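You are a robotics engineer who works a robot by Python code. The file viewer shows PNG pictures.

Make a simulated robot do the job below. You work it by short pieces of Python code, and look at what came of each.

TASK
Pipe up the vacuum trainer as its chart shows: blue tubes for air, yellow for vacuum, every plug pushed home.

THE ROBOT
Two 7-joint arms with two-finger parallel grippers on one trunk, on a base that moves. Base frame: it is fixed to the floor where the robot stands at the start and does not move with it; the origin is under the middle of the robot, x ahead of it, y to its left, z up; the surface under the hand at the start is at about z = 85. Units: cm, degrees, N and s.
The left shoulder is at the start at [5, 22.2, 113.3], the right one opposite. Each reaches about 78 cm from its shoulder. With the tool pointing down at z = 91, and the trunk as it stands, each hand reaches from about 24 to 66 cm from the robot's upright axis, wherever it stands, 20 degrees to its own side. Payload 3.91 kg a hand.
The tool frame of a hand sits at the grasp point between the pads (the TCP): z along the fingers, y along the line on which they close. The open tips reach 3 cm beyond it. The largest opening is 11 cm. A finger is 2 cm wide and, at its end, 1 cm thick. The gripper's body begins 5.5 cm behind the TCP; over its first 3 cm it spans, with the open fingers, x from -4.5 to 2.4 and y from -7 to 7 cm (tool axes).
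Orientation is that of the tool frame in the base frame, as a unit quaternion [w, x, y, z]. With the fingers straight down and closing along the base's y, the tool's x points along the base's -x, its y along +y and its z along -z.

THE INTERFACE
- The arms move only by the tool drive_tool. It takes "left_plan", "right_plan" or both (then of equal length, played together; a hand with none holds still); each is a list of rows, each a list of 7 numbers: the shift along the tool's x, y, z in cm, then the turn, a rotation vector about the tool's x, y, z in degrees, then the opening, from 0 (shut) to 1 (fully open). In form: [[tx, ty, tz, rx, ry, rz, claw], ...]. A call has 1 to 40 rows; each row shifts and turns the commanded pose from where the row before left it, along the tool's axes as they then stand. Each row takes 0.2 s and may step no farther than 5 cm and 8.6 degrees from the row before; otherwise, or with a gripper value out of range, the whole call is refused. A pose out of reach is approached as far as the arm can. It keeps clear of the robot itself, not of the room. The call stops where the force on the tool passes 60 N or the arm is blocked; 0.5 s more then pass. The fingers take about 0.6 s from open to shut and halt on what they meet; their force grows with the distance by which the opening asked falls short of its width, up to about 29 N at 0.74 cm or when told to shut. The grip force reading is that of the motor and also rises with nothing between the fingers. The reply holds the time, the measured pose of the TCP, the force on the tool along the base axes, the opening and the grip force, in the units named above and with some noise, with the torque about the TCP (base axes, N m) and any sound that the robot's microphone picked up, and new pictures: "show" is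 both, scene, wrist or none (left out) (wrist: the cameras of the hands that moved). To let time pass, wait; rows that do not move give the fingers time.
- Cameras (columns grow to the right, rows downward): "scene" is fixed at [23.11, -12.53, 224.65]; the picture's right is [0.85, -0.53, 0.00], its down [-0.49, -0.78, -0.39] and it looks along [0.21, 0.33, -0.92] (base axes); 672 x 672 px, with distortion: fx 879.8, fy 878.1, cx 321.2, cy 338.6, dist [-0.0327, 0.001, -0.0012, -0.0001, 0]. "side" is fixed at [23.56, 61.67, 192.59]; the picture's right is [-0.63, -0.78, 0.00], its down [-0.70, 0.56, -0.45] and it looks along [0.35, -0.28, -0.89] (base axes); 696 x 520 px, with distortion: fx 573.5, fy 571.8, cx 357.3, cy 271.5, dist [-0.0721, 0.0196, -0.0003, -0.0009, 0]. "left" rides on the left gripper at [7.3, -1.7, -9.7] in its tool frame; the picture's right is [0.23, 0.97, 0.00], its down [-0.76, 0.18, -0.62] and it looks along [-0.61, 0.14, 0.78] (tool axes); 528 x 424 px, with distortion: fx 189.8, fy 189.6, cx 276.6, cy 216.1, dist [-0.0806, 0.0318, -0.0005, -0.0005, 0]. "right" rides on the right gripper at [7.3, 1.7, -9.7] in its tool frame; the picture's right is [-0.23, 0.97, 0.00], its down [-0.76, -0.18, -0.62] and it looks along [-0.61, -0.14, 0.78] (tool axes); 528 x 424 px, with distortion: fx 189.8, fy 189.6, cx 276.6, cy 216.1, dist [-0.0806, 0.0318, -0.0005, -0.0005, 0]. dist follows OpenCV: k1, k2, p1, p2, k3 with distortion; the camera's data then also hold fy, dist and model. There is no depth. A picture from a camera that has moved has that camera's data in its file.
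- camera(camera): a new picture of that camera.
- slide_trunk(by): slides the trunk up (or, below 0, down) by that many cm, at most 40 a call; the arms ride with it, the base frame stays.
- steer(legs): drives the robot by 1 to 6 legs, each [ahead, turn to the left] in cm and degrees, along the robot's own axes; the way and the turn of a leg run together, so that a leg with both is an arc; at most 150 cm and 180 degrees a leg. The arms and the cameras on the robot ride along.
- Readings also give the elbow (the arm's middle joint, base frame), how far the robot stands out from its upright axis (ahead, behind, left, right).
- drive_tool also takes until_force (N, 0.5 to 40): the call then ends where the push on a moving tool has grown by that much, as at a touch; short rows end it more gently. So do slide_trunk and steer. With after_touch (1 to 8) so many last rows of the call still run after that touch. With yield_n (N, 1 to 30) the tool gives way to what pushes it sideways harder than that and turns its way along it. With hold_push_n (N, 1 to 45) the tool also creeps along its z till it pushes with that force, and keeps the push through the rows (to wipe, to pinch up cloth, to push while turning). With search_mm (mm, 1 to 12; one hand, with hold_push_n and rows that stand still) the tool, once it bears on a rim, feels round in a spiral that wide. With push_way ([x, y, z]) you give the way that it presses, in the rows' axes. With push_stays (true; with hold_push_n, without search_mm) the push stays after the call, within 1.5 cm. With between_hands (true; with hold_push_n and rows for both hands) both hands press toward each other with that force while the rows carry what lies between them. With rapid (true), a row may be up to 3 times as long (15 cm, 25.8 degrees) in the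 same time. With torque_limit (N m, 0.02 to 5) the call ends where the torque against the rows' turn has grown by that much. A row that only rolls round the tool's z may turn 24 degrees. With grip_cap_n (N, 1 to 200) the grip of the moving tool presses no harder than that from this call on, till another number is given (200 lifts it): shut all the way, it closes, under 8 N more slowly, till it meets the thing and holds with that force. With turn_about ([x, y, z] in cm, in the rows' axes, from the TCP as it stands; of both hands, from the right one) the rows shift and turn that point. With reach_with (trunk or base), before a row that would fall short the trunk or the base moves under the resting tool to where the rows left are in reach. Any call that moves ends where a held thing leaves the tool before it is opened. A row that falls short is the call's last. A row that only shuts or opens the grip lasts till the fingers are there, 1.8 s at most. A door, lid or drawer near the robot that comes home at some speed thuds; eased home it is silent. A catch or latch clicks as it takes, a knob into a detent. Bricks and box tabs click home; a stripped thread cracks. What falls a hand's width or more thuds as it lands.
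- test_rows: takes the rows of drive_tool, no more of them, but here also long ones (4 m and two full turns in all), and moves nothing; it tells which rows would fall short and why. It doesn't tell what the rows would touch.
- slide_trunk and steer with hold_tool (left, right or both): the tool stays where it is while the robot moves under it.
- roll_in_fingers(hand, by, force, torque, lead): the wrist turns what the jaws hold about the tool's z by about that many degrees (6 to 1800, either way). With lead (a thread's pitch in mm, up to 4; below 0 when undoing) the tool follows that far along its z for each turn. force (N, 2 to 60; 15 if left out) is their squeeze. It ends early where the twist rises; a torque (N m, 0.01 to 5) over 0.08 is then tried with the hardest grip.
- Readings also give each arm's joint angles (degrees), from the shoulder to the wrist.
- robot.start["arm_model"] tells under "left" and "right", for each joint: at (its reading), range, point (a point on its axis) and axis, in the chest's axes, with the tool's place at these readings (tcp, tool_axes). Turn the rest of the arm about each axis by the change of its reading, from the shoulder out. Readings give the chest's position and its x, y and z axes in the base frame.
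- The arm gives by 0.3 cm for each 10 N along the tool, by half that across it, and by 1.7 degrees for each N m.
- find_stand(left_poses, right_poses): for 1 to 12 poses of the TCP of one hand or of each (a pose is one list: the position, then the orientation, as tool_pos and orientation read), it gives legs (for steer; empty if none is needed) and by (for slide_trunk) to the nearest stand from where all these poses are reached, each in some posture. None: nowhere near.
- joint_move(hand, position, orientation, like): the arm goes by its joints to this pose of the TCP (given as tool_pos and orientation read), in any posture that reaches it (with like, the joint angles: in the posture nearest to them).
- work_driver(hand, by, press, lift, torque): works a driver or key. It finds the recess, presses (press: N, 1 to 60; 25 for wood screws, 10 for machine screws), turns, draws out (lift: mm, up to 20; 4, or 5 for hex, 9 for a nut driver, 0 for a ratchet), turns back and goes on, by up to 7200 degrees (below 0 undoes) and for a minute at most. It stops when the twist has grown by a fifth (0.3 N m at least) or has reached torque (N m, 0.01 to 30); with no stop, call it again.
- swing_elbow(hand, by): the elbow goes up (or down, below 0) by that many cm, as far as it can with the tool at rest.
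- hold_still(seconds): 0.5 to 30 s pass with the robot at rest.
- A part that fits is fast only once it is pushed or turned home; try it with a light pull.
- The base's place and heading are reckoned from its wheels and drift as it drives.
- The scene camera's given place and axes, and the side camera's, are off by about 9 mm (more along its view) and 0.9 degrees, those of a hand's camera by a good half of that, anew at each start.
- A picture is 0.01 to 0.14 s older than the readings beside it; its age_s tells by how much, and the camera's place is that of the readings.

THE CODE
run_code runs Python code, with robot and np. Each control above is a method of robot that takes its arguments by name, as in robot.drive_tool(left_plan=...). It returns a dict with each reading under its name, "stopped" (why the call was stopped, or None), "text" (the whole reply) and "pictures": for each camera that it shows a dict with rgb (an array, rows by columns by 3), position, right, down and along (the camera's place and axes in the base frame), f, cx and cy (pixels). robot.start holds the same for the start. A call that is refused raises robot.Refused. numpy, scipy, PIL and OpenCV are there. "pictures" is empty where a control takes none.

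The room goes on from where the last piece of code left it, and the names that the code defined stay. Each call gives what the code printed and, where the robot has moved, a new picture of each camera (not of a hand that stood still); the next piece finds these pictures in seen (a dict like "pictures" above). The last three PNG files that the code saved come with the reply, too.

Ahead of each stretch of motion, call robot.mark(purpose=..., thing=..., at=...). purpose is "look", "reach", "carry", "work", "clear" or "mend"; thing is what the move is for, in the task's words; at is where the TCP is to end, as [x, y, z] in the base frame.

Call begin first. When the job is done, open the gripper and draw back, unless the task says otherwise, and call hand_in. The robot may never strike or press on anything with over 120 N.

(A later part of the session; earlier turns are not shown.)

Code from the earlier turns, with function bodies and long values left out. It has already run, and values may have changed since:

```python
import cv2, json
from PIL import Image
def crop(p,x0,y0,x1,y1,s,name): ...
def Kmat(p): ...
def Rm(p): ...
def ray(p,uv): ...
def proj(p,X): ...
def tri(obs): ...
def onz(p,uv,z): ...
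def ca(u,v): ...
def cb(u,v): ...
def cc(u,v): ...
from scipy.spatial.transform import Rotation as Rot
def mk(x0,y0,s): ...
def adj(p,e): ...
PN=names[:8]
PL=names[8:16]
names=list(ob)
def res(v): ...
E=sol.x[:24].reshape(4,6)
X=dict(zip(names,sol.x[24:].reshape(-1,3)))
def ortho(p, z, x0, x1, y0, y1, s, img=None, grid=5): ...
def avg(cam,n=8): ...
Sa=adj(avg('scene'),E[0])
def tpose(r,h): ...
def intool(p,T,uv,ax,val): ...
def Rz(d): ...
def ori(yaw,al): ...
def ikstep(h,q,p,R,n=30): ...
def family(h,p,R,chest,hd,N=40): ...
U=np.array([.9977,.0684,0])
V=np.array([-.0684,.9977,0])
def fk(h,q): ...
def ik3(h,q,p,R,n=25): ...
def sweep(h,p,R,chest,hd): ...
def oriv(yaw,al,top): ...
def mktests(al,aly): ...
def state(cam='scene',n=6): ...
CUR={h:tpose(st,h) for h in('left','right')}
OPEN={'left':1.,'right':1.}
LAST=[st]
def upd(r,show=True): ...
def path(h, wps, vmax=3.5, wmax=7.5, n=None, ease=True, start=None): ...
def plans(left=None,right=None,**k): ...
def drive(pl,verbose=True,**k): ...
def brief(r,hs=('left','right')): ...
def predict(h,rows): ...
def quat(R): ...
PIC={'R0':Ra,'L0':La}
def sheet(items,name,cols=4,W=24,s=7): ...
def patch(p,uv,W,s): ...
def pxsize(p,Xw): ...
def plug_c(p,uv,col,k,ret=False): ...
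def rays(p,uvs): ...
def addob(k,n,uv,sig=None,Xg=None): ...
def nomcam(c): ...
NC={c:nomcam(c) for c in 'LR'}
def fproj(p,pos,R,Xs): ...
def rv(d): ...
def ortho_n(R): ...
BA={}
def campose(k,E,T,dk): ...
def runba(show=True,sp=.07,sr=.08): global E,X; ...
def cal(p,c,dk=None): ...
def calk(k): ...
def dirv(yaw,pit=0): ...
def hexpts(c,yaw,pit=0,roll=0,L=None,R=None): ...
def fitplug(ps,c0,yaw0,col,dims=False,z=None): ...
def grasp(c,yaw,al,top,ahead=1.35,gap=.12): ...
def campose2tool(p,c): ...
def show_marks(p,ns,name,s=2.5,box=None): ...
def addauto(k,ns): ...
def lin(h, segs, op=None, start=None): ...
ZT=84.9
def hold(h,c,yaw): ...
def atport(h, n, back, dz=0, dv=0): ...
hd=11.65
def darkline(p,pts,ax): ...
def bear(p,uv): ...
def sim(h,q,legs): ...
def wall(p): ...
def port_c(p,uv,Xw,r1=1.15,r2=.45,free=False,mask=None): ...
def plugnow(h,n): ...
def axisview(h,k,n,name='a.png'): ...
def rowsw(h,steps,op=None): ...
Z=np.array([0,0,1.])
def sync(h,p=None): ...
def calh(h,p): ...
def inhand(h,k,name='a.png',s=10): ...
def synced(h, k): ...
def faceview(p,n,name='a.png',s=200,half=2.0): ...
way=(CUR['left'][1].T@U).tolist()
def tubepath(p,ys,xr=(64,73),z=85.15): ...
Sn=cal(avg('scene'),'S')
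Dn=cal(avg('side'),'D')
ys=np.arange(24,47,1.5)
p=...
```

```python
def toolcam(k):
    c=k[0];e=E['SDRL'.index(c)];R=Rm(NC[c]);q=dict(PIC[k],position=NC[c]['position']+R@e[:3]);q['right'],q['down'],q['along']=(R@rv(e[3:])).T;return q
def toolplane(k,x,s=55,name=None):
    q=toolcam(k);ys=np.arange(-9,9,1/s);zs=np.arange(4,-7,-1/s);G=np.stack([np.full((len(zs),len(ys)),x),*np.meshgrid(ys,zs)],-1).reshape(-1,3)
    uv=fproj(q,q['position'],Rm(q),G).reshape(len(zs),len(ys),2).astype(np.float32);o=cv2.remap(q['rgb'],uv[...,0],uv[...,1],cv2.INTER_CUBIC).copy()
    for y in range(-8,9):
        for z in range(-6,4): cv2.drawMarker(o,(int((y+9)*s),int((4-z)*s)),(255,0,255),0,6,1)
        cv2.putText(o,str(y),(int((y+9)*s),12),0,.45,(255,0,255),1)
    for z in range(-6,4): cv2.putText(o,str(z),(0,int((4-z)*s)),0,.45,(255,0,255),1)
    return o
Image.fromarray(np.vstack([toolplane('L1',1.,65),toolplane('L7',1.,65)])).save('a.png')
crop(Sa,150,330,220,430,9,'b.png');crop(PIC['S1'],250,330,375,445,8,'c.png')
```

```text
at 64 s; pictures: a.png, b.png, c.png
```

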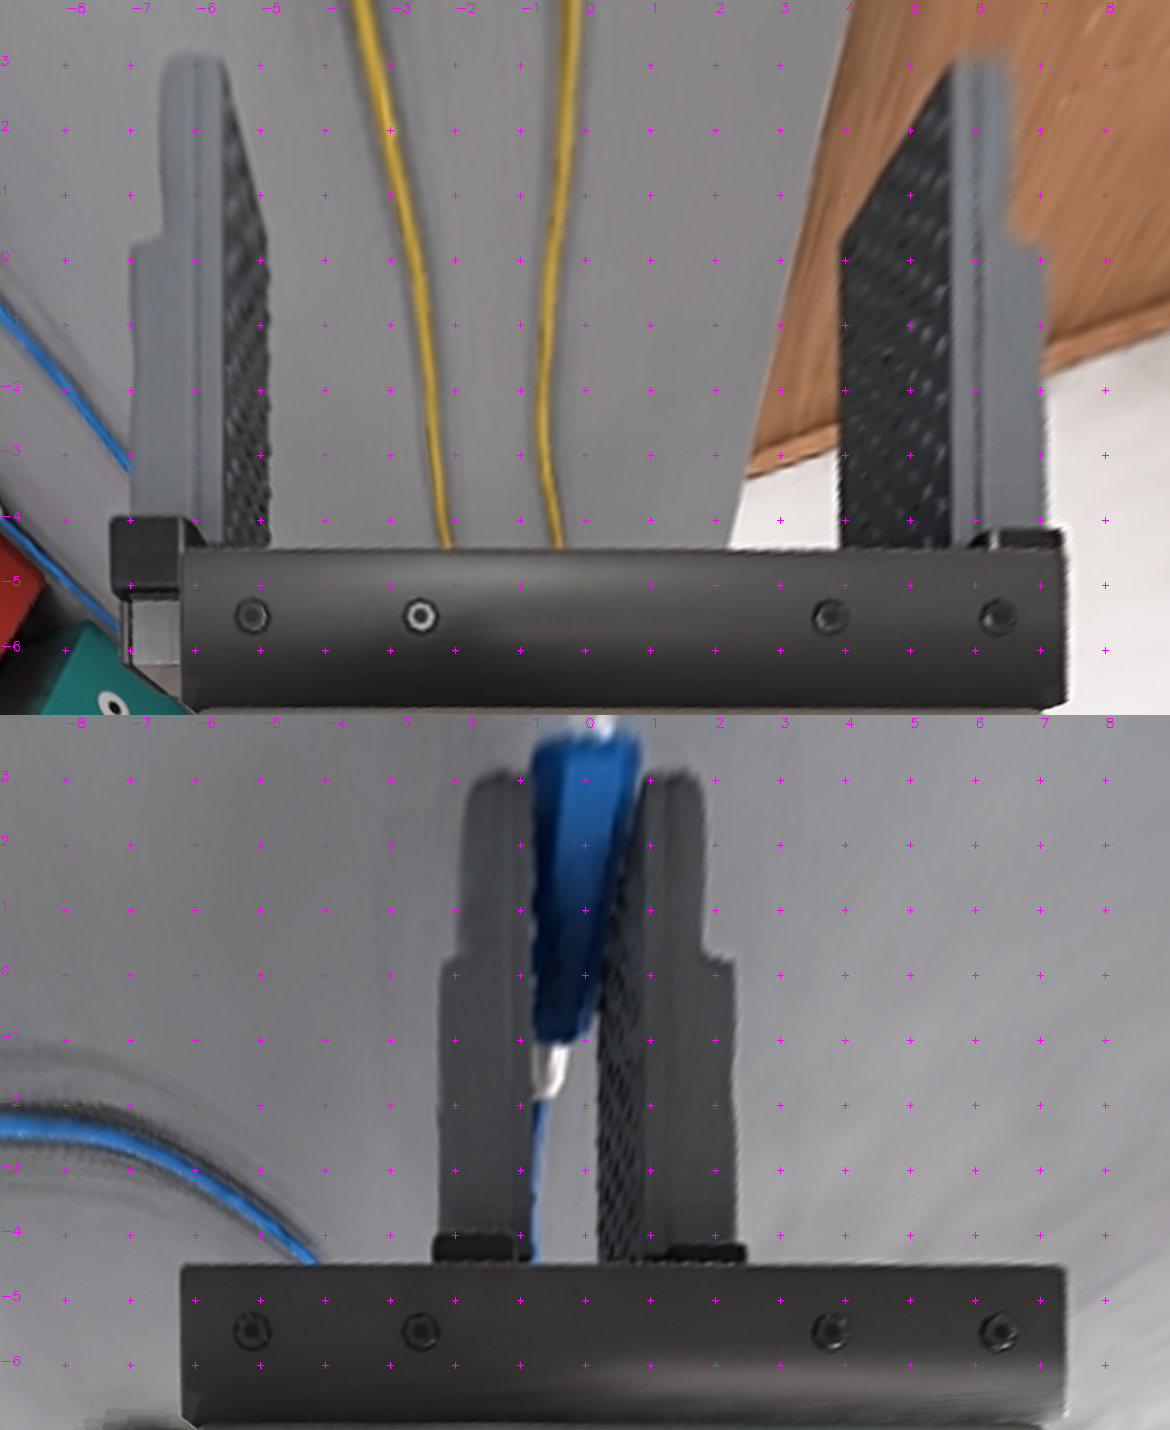

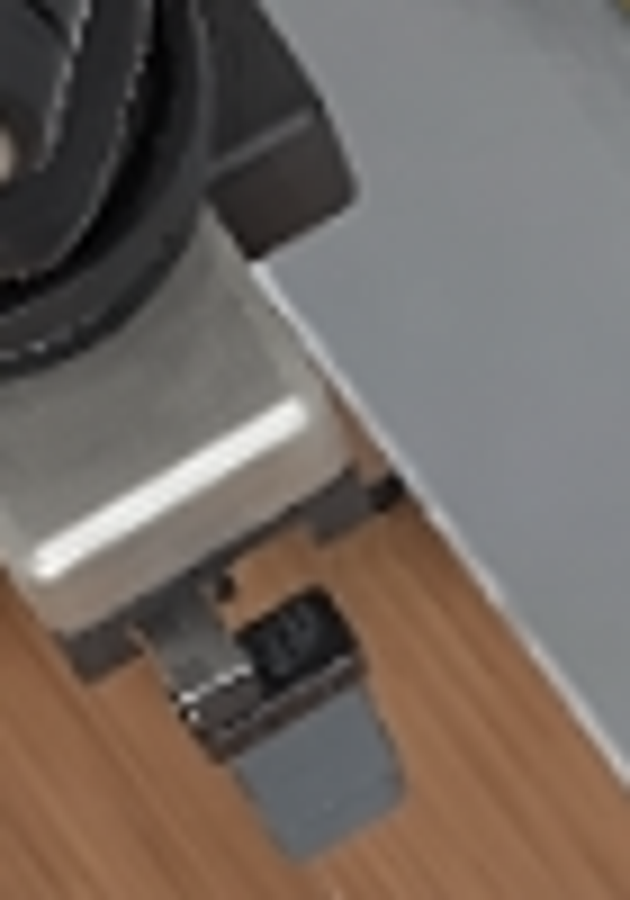

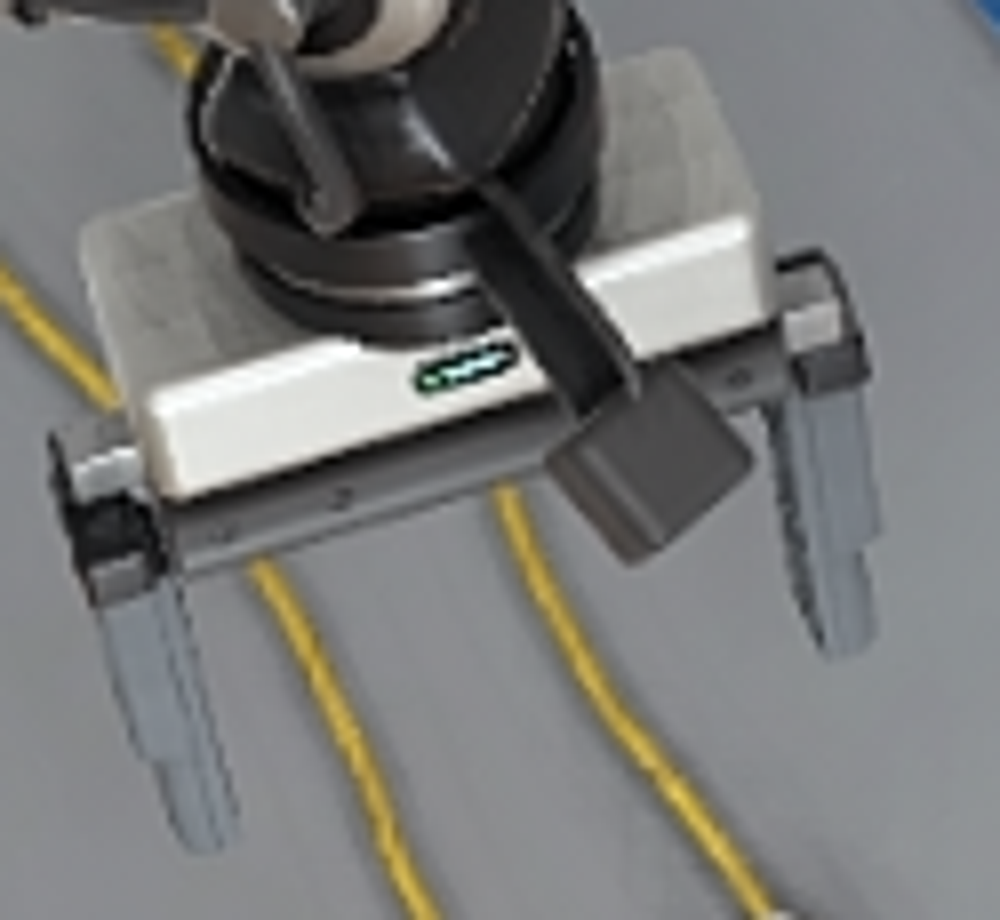

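```python
YAW=np.degrees(np.arctan2(U[1],U[0]))
def hookpose(d,y,h):
    q=X['EP']+V*((y-X['EP'][1])/V[1]);p=q-U*(d+5.5);p[2]=ZT+3+h;return p,ori(YAW-90,0)
hp,hR=hookpose(3.,36.7,3.)
p0,R0_=CUR['left'];OPEN['left']=.3
w4=[(p0-U*1.5+Z*4,R0_,.3),([63,51,99],oriv(-35,18,1),.6),([62,40,96],oriv(-80,3,1),1),(hp,hR,1)]
sim('left',LAST[0]['left_joint angles'],[('to',w4),('zip',[(*hookpose(1.75,36.7,0),1),(*hookpose(10,24.5,0),1)])])
pl=plans(left=w4);pl['left_plan']=[[0,0,0,0,0,0,.3]]+pl['left_plan']+[[0,0,0,0,0,0,1]];print(len(pl['left_plan']),robot.test_rows(**pl)['text'])
robot.mark(purpose='reach',thing='second blue tube, close by the blocks',at=hookpose(1.75,36.7,.1)[0].tolist())
r=drive(pl,show='none');synced('left','L16');print(hp,CUR['left'][0],np.degrees(Rot.from_matrix(CUR['left'][1]@hR.T).as_rotvec()))
show_marks(cal(PIC['L16'],'L'),names,'a.png',3,(0,0,428,330));
```

```text
to [  65.   22.  -70.   77. -115.   94.  -49.] [ 39.  53. 109.] min wall,z,margin [ 11.5 107.9  17.1]
    zip [  59.   11.  -75.   86. -121.   95.  -29.] [ 39.  47. 105.] min wall,z,margin [ 23.3 105.4  20. ]
20 every row is in reach
t 68.5 stopped: None chest [14.65, 15.66, 120.39] ["left joints allow a turn about the tool's z of"] [[120.0, -240.0]]
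  left [62.2, 36.19, 90.87] F [-1.0, 1.0, 0.4] M [0.02, 0.0, 0.01] open 10.95 0.1 q [65.2, 21.5, -70.9, 76.3, -114.5, 93.6, -48.5] elb [38.71, 52.58, 108.89] wall 23.0
[62.31 36.26 90.9 ] [62.23 36.16 90.81] [0.25 0.37 0.03]
at 69 s; pictures: scene, left, side, a.png
```

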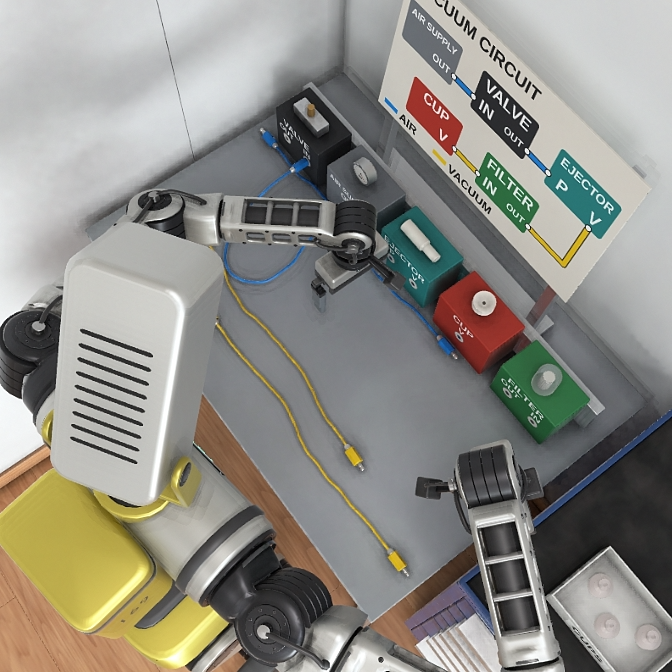

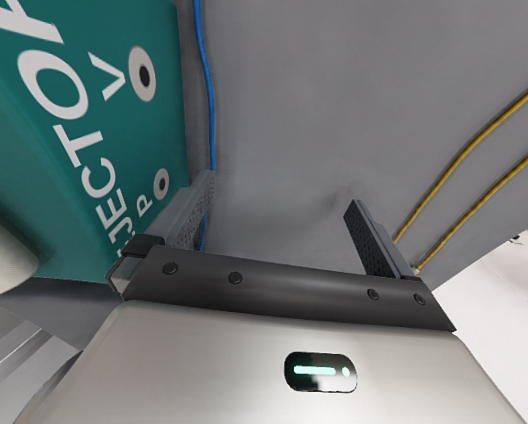

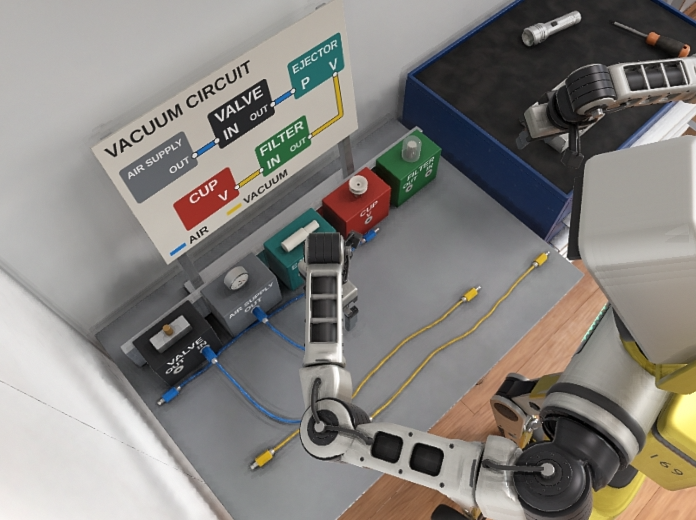

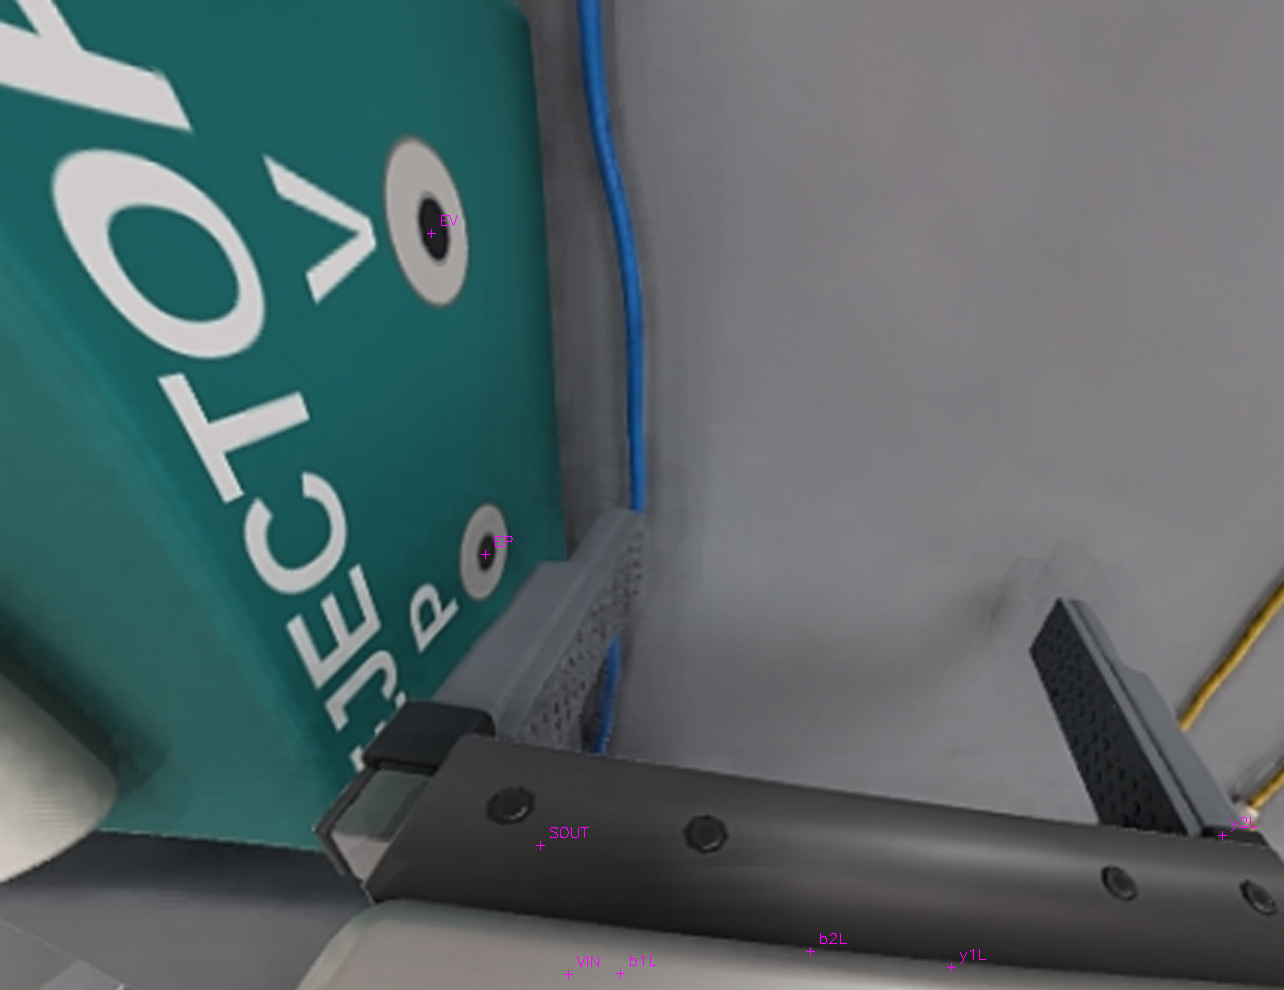

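```python
addauto('L16',['EP','EV']);p=cal(PIC['L16'],'L');print(tubepath(p,np.arange(30,38,1.),xr=(66,70.3))[:,[0,2,3]].T)
def dnow(): 
    p,R=CUR['left'];q=p+R@[0,-5.5,3];q2=p+R@[0,5.5,3];print('far tip d %.2f y %.2f h %.2f, near tip h %.2f'%((X['EP']-q)@U,q[1],q[2]-ZT,q2[2]-ZT))
dnow()
a=hookpose(1.78,36.6,1.2);rows=path('left',[(*a,1)],vmax=.6,ease=False)+[[0,0,0,0,0,0,1]]
r=drive({'left_plan':rows},until_force=3,show='none');synced('left','L17');dnow()
p=cal(PIC['L17'],'L');print(tubepath(p,np.arange(30,36,1.),xr=(66,70.3))[:,[0,2,3]].T)
show_marks(p,['EP','EV'],'a.png',6,(100,70,280,280));
```

```text
L16 EP [ 0.03 -0.51] 10.4; L16 EV [ 0.08 -1.58] 14.7; 
[[30.   31.   32.   33.   34.   35.   36.  ]
 [ 1.76  1.94  2.04  2.08  2.09  2.16  2.21]
 [ 0.38  0.36  0.34  0.32  0.34  0.3   0.32]]
far tip d 3.11 y 36.46 h 2.88, near tip h 2.95
t 69.8 stopped: None chest [14.65, 15.67, 120.38] ["left joints allow a turn about the tool's z of"] [[120.0, -240.0]]
  left [63.46, 36.32, 88.95] F [-1.0, -0.2, -0.2] M [-0.02, -0.03, -0.02] open 10.95 0.1 q [64.6, 19.5, -71.6, 70.7, -115.5, 90.4, -51.4] elb [39.42, 51.58, 108.43] wall 24.0
far tip d 1.79 y 36.65 h 1.06, near tip h 1.08
[[30.   31.   32.   33.   34.   35.  ]
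 [ 1.76  1.95  2.05  2.1   2.11  2.16]
 [ 0.38  0.34  0.36  0.36  0.32  0.32]]
at 70 s; pictures: scene, left, side, a.png
```

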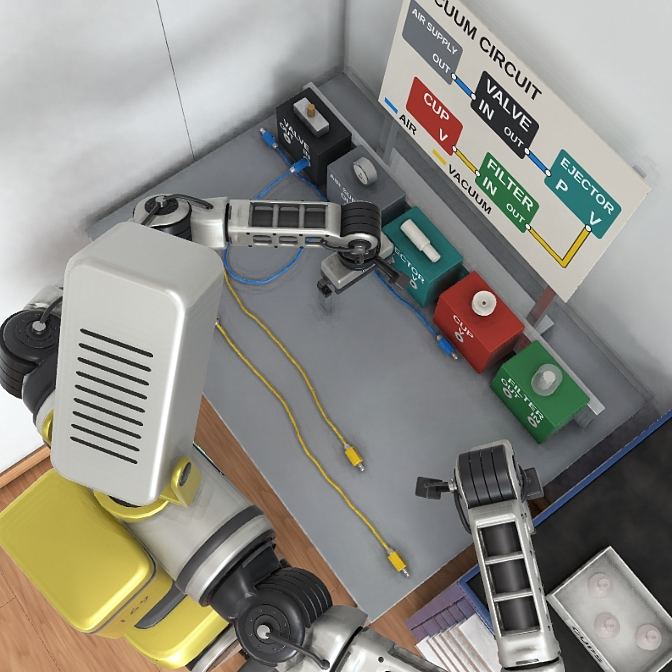

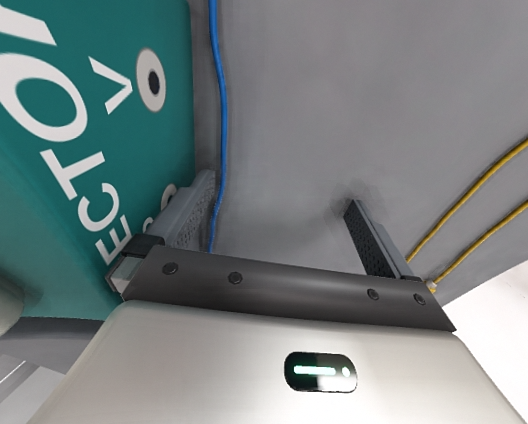

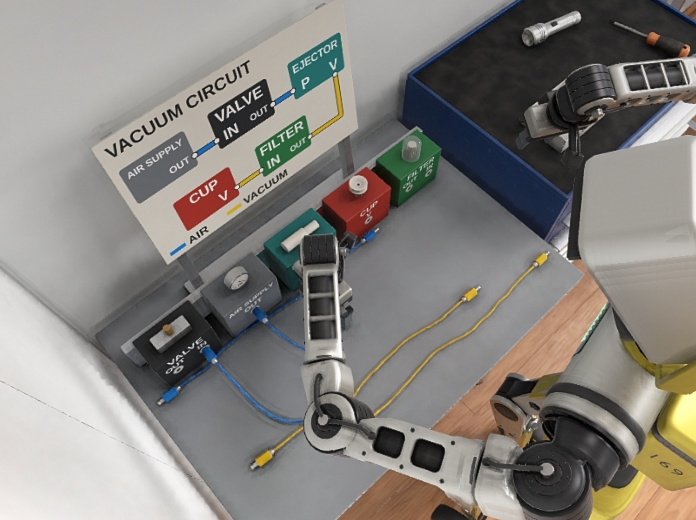

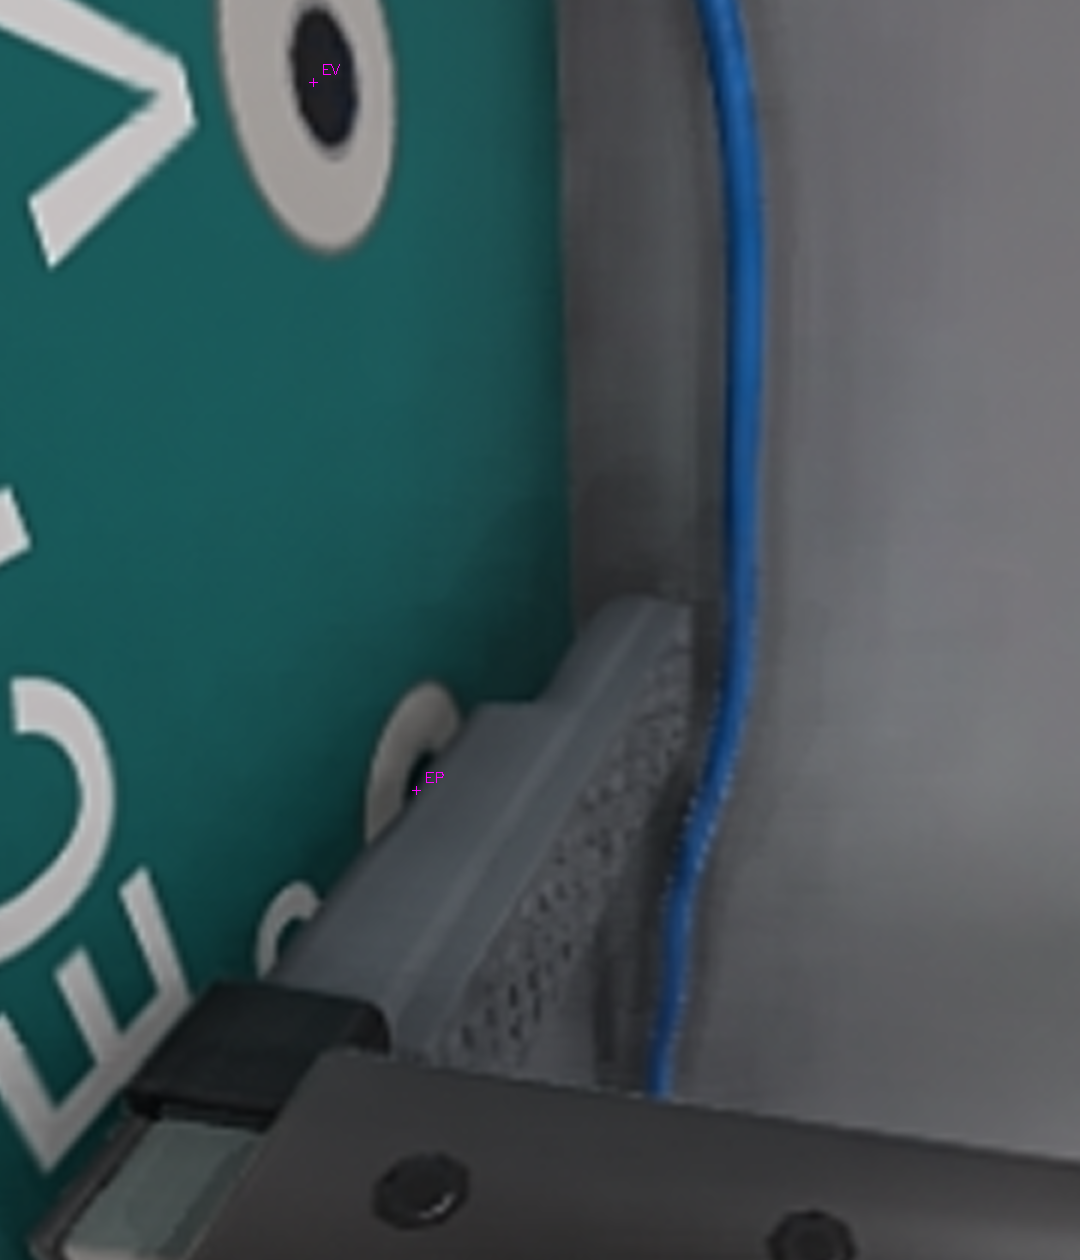

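```python
r=drive({'left_plan':rowsw('left',[-Z*.3,-Z*.25,-Z*.15]+[-Z*.1]*7)},until_force=2.5,show='none');sync('left');dnow()
h0=CUR['left'][0][2]-ZT-3
if r['stopped'] and h0<.3:
    hh=h0+.05
    wz=[(*hookpose(2.3,36,hh),1),(*hookpose(3.4,33,hh),1),(*hookpose(4.8,28.8,hh),1),(*hookpose(7,26,hh),1),(*hookpose(10,25,hh),1)]
    robot.mark(purpose='work',thing='second blue tube, drawn away from the blocks',at=wz[-1][0].tolist())
    r=drive(plans(left=wz,vmax=.9),show='none');synced('left','L18');dnow()
    Sn=cal(avg('scene'),'S');Dn=cal(avg('side'),'D');Image.fromarray(np.vstack([ortho(Sn,85.4,50,78,8,76,18),ortho(Dn,85.4,50,78,8,76,18)])).save('a.png')
```

```text
t 72.3 stopped: stopped in row 10 (left hand): the force on the tool changed by as much as was asked; the commanded pose now lies on the row's line, as far along as the tool got chest [14.64, 15.66, 120.38] ["left joints allow a turn about the tool's z of", 'stopped in row 10 (left hand)'] [[120.0, -240.0], "the force on the tool changed by as much as was asked; the commanded pose now lies on the row's line, as far along as the tool got"]
  left [63.34, 36.43, 88.11] F [0.0, -0.5, 0.2] M [-0.01, -0.04, 0.01] open 10.95 0.1 q [63.7, 19.6, -72.1, 70.6, -116.0, 89.3, -51.3] elb [38.71, 51.64, 107.93] wall 23.9
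far tip d 2.03 y 36.66 h 0.09, near tip h 0.10
t 76.5 stopped: None chest [14.65, 15.67, 120.38] ["left joints allow a turn about the tool's z of"] [[150.0, -220.0]]
  left [56.04, 24.26, 88.1] F [0.4, 0.0, -0.3] M [0.01, 0.0, 0.01] open 10.96 0.0 q [60.1, 12.3, -76.7, 87.0, -119.5, 94.0, -28.3] elb [39.55, 47.84, 106.12] wall 27.8
far tip d 9.95 y 24.57 h 0.21, near tip h 0.20
at 77 s; pictures: scene, left, side, a.png
```

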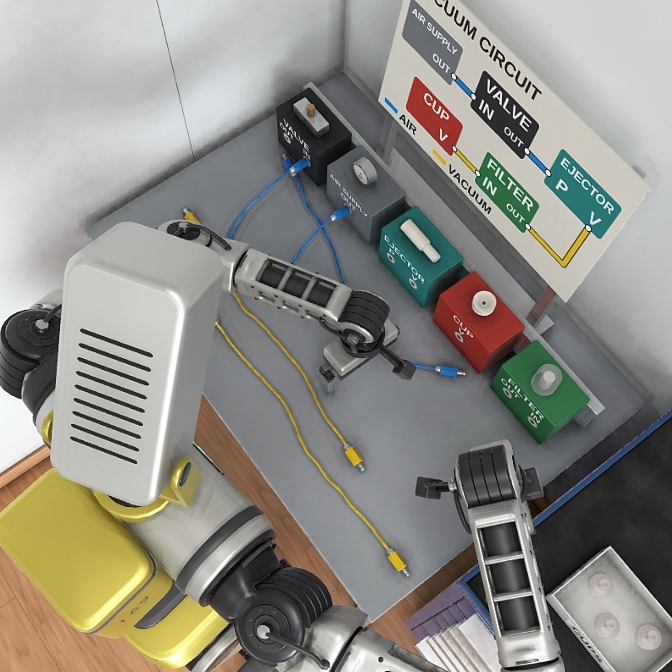

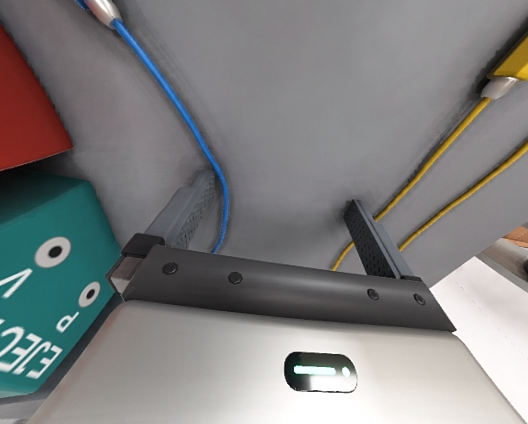

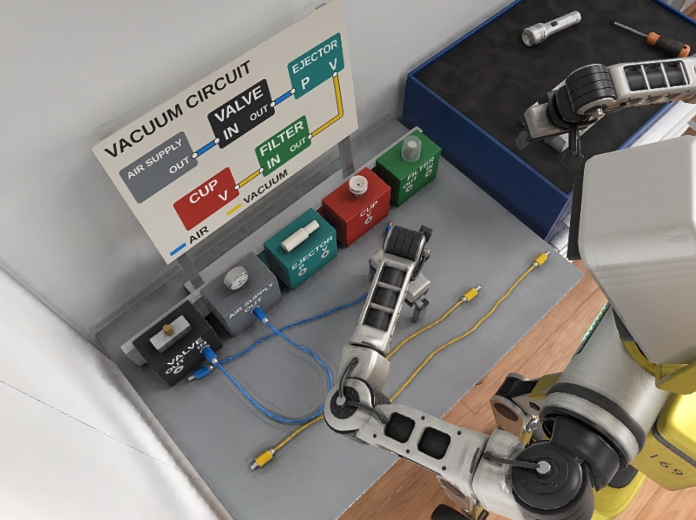

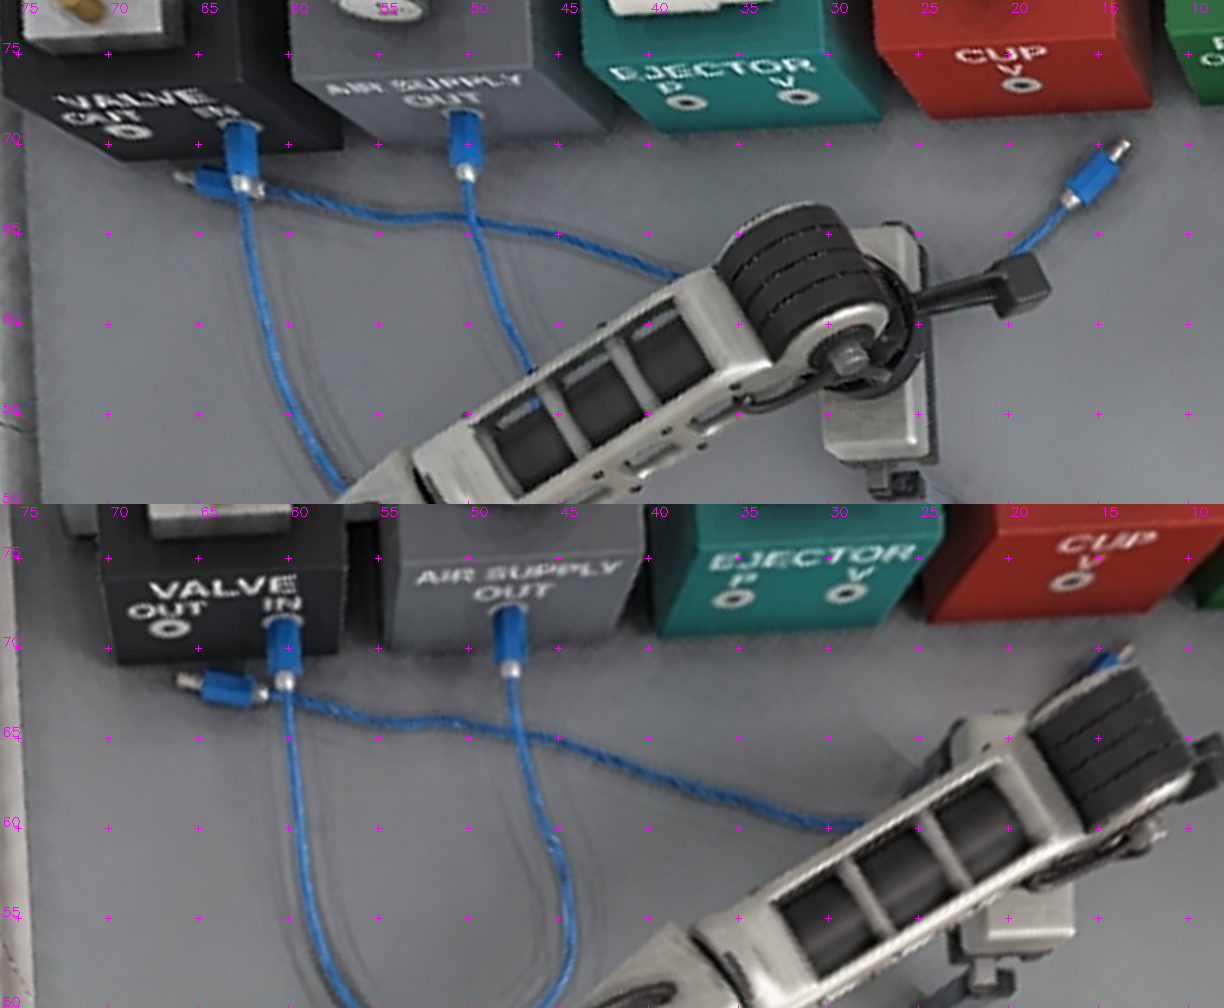

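```python
r=drive({'left_plan':[[0,0,0,0,0,0,o] for o in (.85,.7,.55,.42,.32)]},show='none');sync('left');sync('right')
Sn=cal(avg('scene'),'S');Dn=cal(avg('side'),'D');Image.fromarray(ortho(Sn,85.6,50,78,0,76,18)).save('a.png')
ch=np.array(LAST[0]['chest position'])
def best(h,p,R):
    f=sweep(h,p,R,ch,hd)
    for a in f: print('   ',round(a[0]),a[1].round(),a[2].round(),'wall %.0f'%wall(a[2]))
print('b1L');best('left',*grasp([62,41,0],78,30,1))
print('b1R');best('right',*grasp([66,17,0],-35,30,0))
print('pull');best('right',np.array([52,-5.7,98.5]),oriv(-65,30,0))
print('EP');best('right',X['EP']-U*2.7+Z*2.5,oriv(3,30,0))
```

```text
t 78.7 stopped: None chest [14.65, 15.67, 120.38] ['left_mean force', 'right_mean force', "left joints allow a turn about the tool's z of"] [[0.2, -0.14, 0.15], [-0.2, 0.05, -0.09], [150.0, -220.0]]
  left [56.03, 24.27, 88.08] F [-0.1, 0.2, 0.1] M [-0.01, -0.02, 0.03] open 3.59 0.1 q [60.2, 12.3, -76.8, 87.0, -119.5, 94.0, -28.3] elb [39.55, 47.84, 106.12] wall 27.8
b1L
    1 [ 35.  -3. -30.  78. 163. 111.  87.] [33. 40. 97.] wall 36
    -14 [  42.    6.  -45.   78. -178.  112.  100.] [35. 44. 99.] wall 31
    4 [  50.   13.  -60.   78. -160.  110.  111.] [ 37.  48. 102.] wall 28
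    10 [  60.   16.  -75.   78. -145.  105.  121.] [ 39.  50. 106.] wall 26
    16 [  69.   18.  -90.   78. -131.   99.  128.] [ 40.  51. 110.] wall 25
    24 [  79.   16. -105.   78. -119.   91.  134.] [ 42.  51. 114.] wall 25
    27 [  89.   13. -120.   78. -107.   81.  138.] [ 43.  49. 119.] wall 27
    12 [  97.    6. -135.   78.  -94.   71.  140.] [ 44.  46. 123.] wall 30
b1R
    8 [  28.  -10.  -30.   84.  156.  104. -110.] [38.  4. 95.] wall 71
    -11 [ 36.   1. -45.  84. 175. 108. -96.] [42. -0. 97.] wall 76
    -3 [  46.    8.  -60.   84. -167.  107.  -83.] [ 46.  -3. 100.] wall 79
    12 [  56.   13.  -75.   84. -151.  103.  -71.] [ 49.  -5. 105.] wall 81
    18 [  67.   14.  -90.   84. -138.   97.  -62.] [ 52.  -5. 109.] wall 81
    27 [  78.   13. -105.   84. -125.   88.  -55.] [ 53.  -4. 114.] wall 80
    27 [  89.    8. -120.   84. -113.   78.  -49.] [ 54.  -2. 119.] wall 78
    12 [  99.    1. -135.   84. -101.   66.  -45.] [ 53.   2. 124.] wall 74
pull
    -28 [  25.   37.  -30.  136. -157.  143.  -67.] [ 39. -20.  99.] wall 95
    -20 [  37.   49.  -45.  136. -137.  135.  -48.] [ 42. -23. 105.] wall 99
    -12 [  50.   55.  -60.  136. -127.  127.  -39.] [ 43. -25. 109.] wall 101
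    -5 [  64.   58.  -75.  136. -121.  120.  -33.] [ 44. -26. 113.] wall 102
    1 [  78.   59.  -90.  136. -116.  114.  -29.] [ 45. -26. 117.] wall 102
    8 [  92.   58. -105.  136. -112.  107.  -26.] [ 46. -25. 120.] wall 101
    8 [ 105.   55. -120.  136. -109.   99.  -23.] [ 46. -24. 124.] wall 100
    8 [ 118.   49. -135.  136. -104.   89.  -20.] [ 47. -22. 129.] wall 98
EP
    -4 [  47.  -27.  -30.   50.  164.   83. -132.] [ 41.  13. 104.] wall 62
    -16 [  53.  -21.  -45.   50.  180.   84. -124.] [ 44.  11. 105.] wall 65
    0 [  59.  -16.  -60.   50. -164.   83. -116.] [ 46.  10. 107.] wall 66
    10 [  67.  -13.  -75.   50. -149.   80. -108.] [ 48.   9. 110.] wall 67
    11 [  74.  -12.  -90.   50. -133.   75. -102.] [ 49.   9. 113.] wall 68
    10 [  82.  -13. -105.   50. -118.   68.  -97.] [ 50.   9. 116.] wall 67
    7 [  90.  -16. -120.   50. -103.   61.  -94.] [ 50.  10. 119.] wall 66
    2 [  96.  -21. -135.   50.  -86.   53.  -93.] [ 48.  12. 122.] wall 64
at 79 s; pictures: scene, left, side, a.png
```

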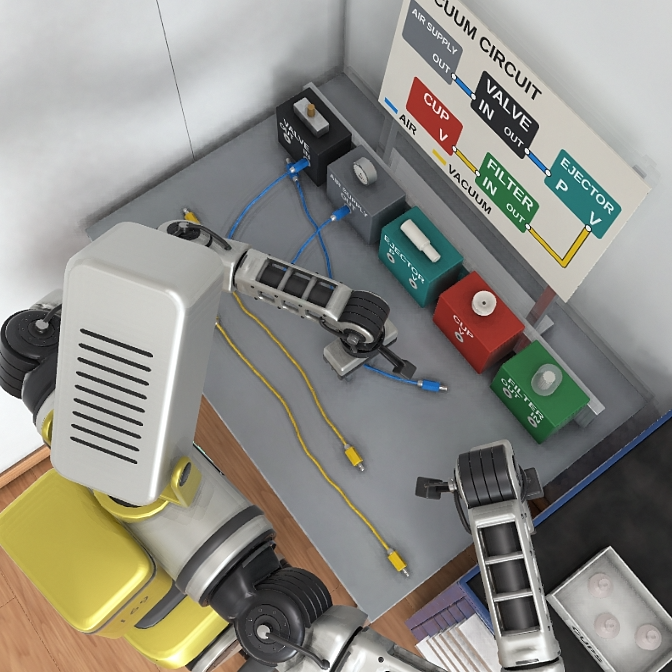

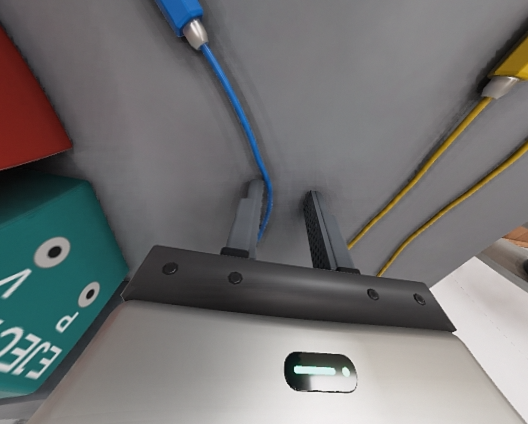

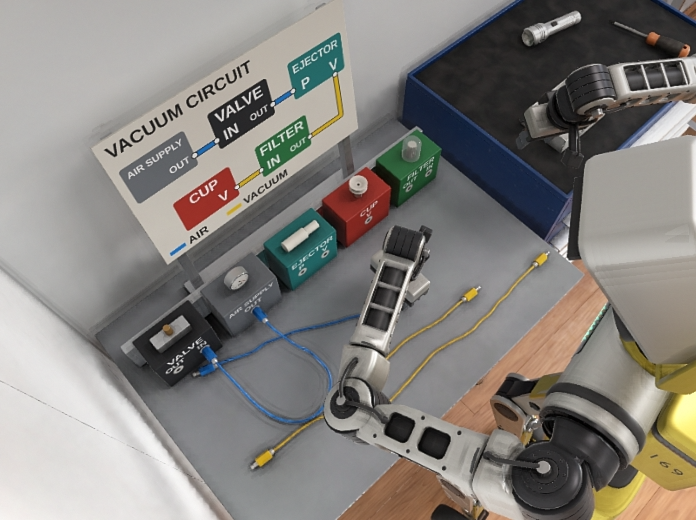

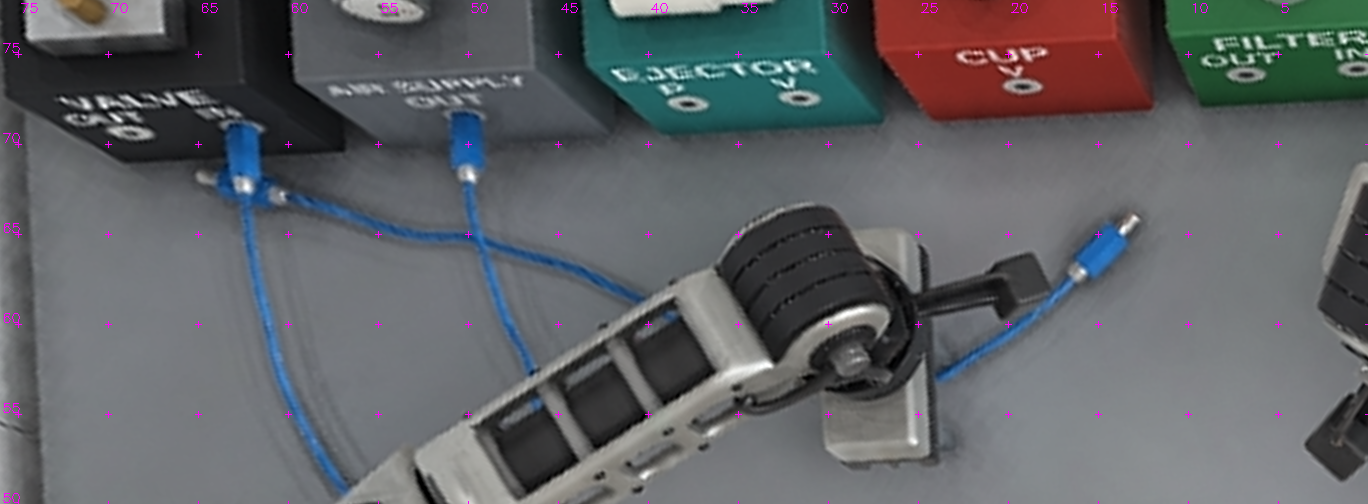

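```python
gp,gR=grasp([64,14.7,0],-42,30,0,ahead=1.45)
p0,R0_=CUR['left']
wl=[(p0+U*.8+Z*5,R0_,.32),([58,36,100],oriv(-40,15,1),.32),([60,52,101],oriv(55,30,1),.32)]
wr=[([59,2,105],oriv(-32,25,0),.36),(gp+Z*5,gR,.36)]
sim('left',LAST[0]['left_joint angles'],[('to',wl)]);sim('right',LAST[0]['right_joint angles'],[('to',wr)])
pl=plans(left=wl,right=wr);print(len(pl['left_plan']),robot.test_rows(**pl)['text'])
robot.mark(purpose='reach',thing='second blue tube, right plug',at=gp.tolist())
r=drive(pl,show='none');synced('left','L19');synced('right','R20');print(gp+Z*5,CUR['right'][0])
show_marks(cal(PIC['R20'],'R'),PN+[[64,14.7,85.67]],'a.png',3,(100,0,528,290));
```

```text
to [  55.   38.  -49.  102. -146.  110.   81.] [ 32.  59. 108.] min wall,z,margin [ 14.7 106.7   5. ]
    to [  91.   15. -112.   93. -112.   90.  -44.] [ 54.  -5. 120.] min wall,z,margin [ 81.2 120.1  12.2]
24 every row is in reach
t 84.0 stopped: None chest [14.64, 15.66, 120.43] ["left joints allow a turn about the tool's z of", "right joints allow a turn about the tool's z of"] [[280.0, -100.0], [230.0, -130.0]]
  left [59.98, 51.91, 100.84] F [0.0, -0.6, -0.6] M [-0.04, -0.01, -0.01] open 3.59 0.2 q [67.0, 43.7, -65.4, 101.7, -135.2, 102.6, 89.6] elb [32.05, 61.57, 112.51] wall 13.6
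  right [63.19, 15.52, 92.99] F [-0.2, -1.0, 0.3] M [0.01, 0.03, 0.0] open 3.95 0.0 q [90.2, 14.7, -111.2, 92.6, -112.9, 89.9, -44.4] elb [53.53, -5.1, 119.97] wall 81.5
[62.92 15.67 93.12] [63.14 15.45 93.03]
at 84 s; pictures: scene, right, left, side, a.png
```

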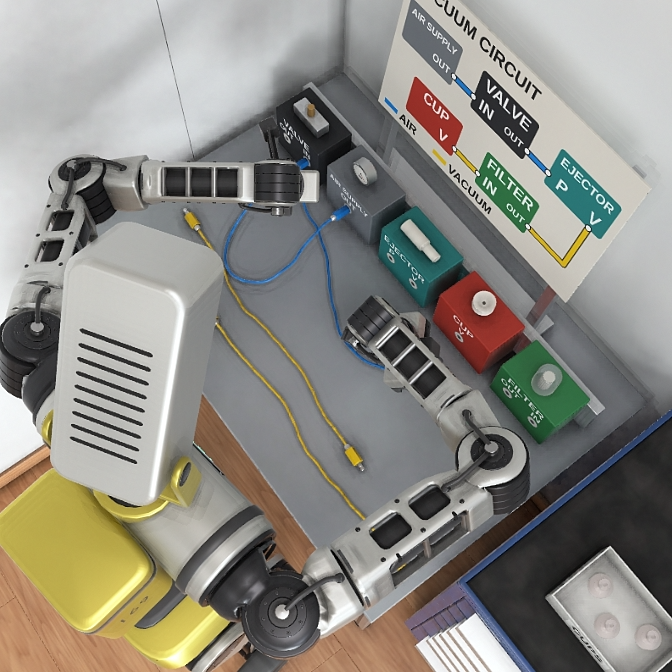

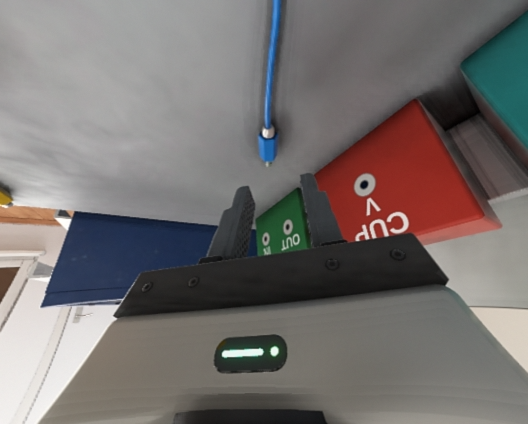

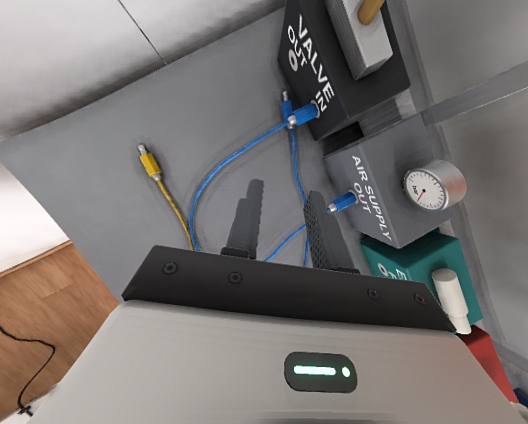

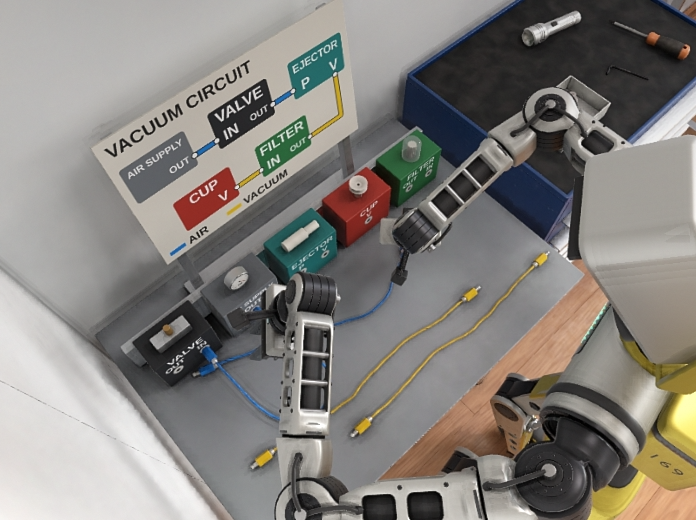

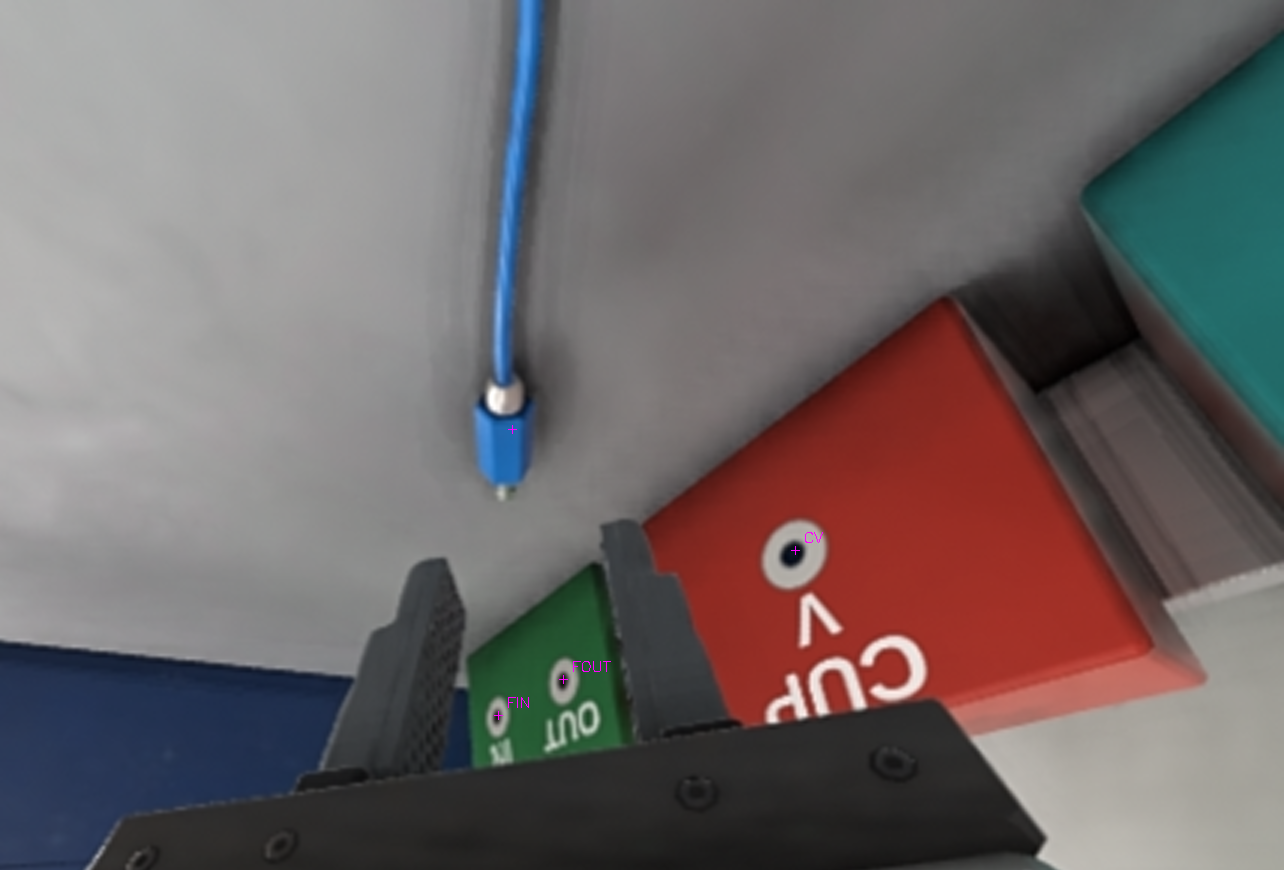

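```python
addauto('R20',['CV','FOUT','FIN']);runba(False);print(E[2:],BA['R20'],X['EP'],X['FIN'],np.mean([X[n][2] for n in PL]))
ZP=85.68
p=calk('R20');c0=onz(p,(100+503/3,443/3),ZP);f,e=fitplug([p],c0,-42,'b');print(c0,f,e)
Image.fromarray(ortho(p,ZP,59,69,9,21,70,grid=1)).save('a.png')
```

```text
R20 CV [-1.33  1.27] 23.0; R20 FOUT [-0.26  0.7 ] 18.0; R20 FIN [-0.22  0.63] 15.0; 
[[ 0.11 -0.05 -0.71 -0.09 -0.39 -0.33]
 [-0.47 -0.49 -0.68 -0.1  -0.39  0.23]] [-0.01  0.09 -0.02  0.03  0.01  0.  ] [70.83 36.26 89.67] [72.68  0.15 89.67] 85.70748925268848
[64.11 14.2  85.68] [ 64.16  14.09 -55.48  -1.5 ] 1.3990171080437697
at 84 s; pictures: a.png
```

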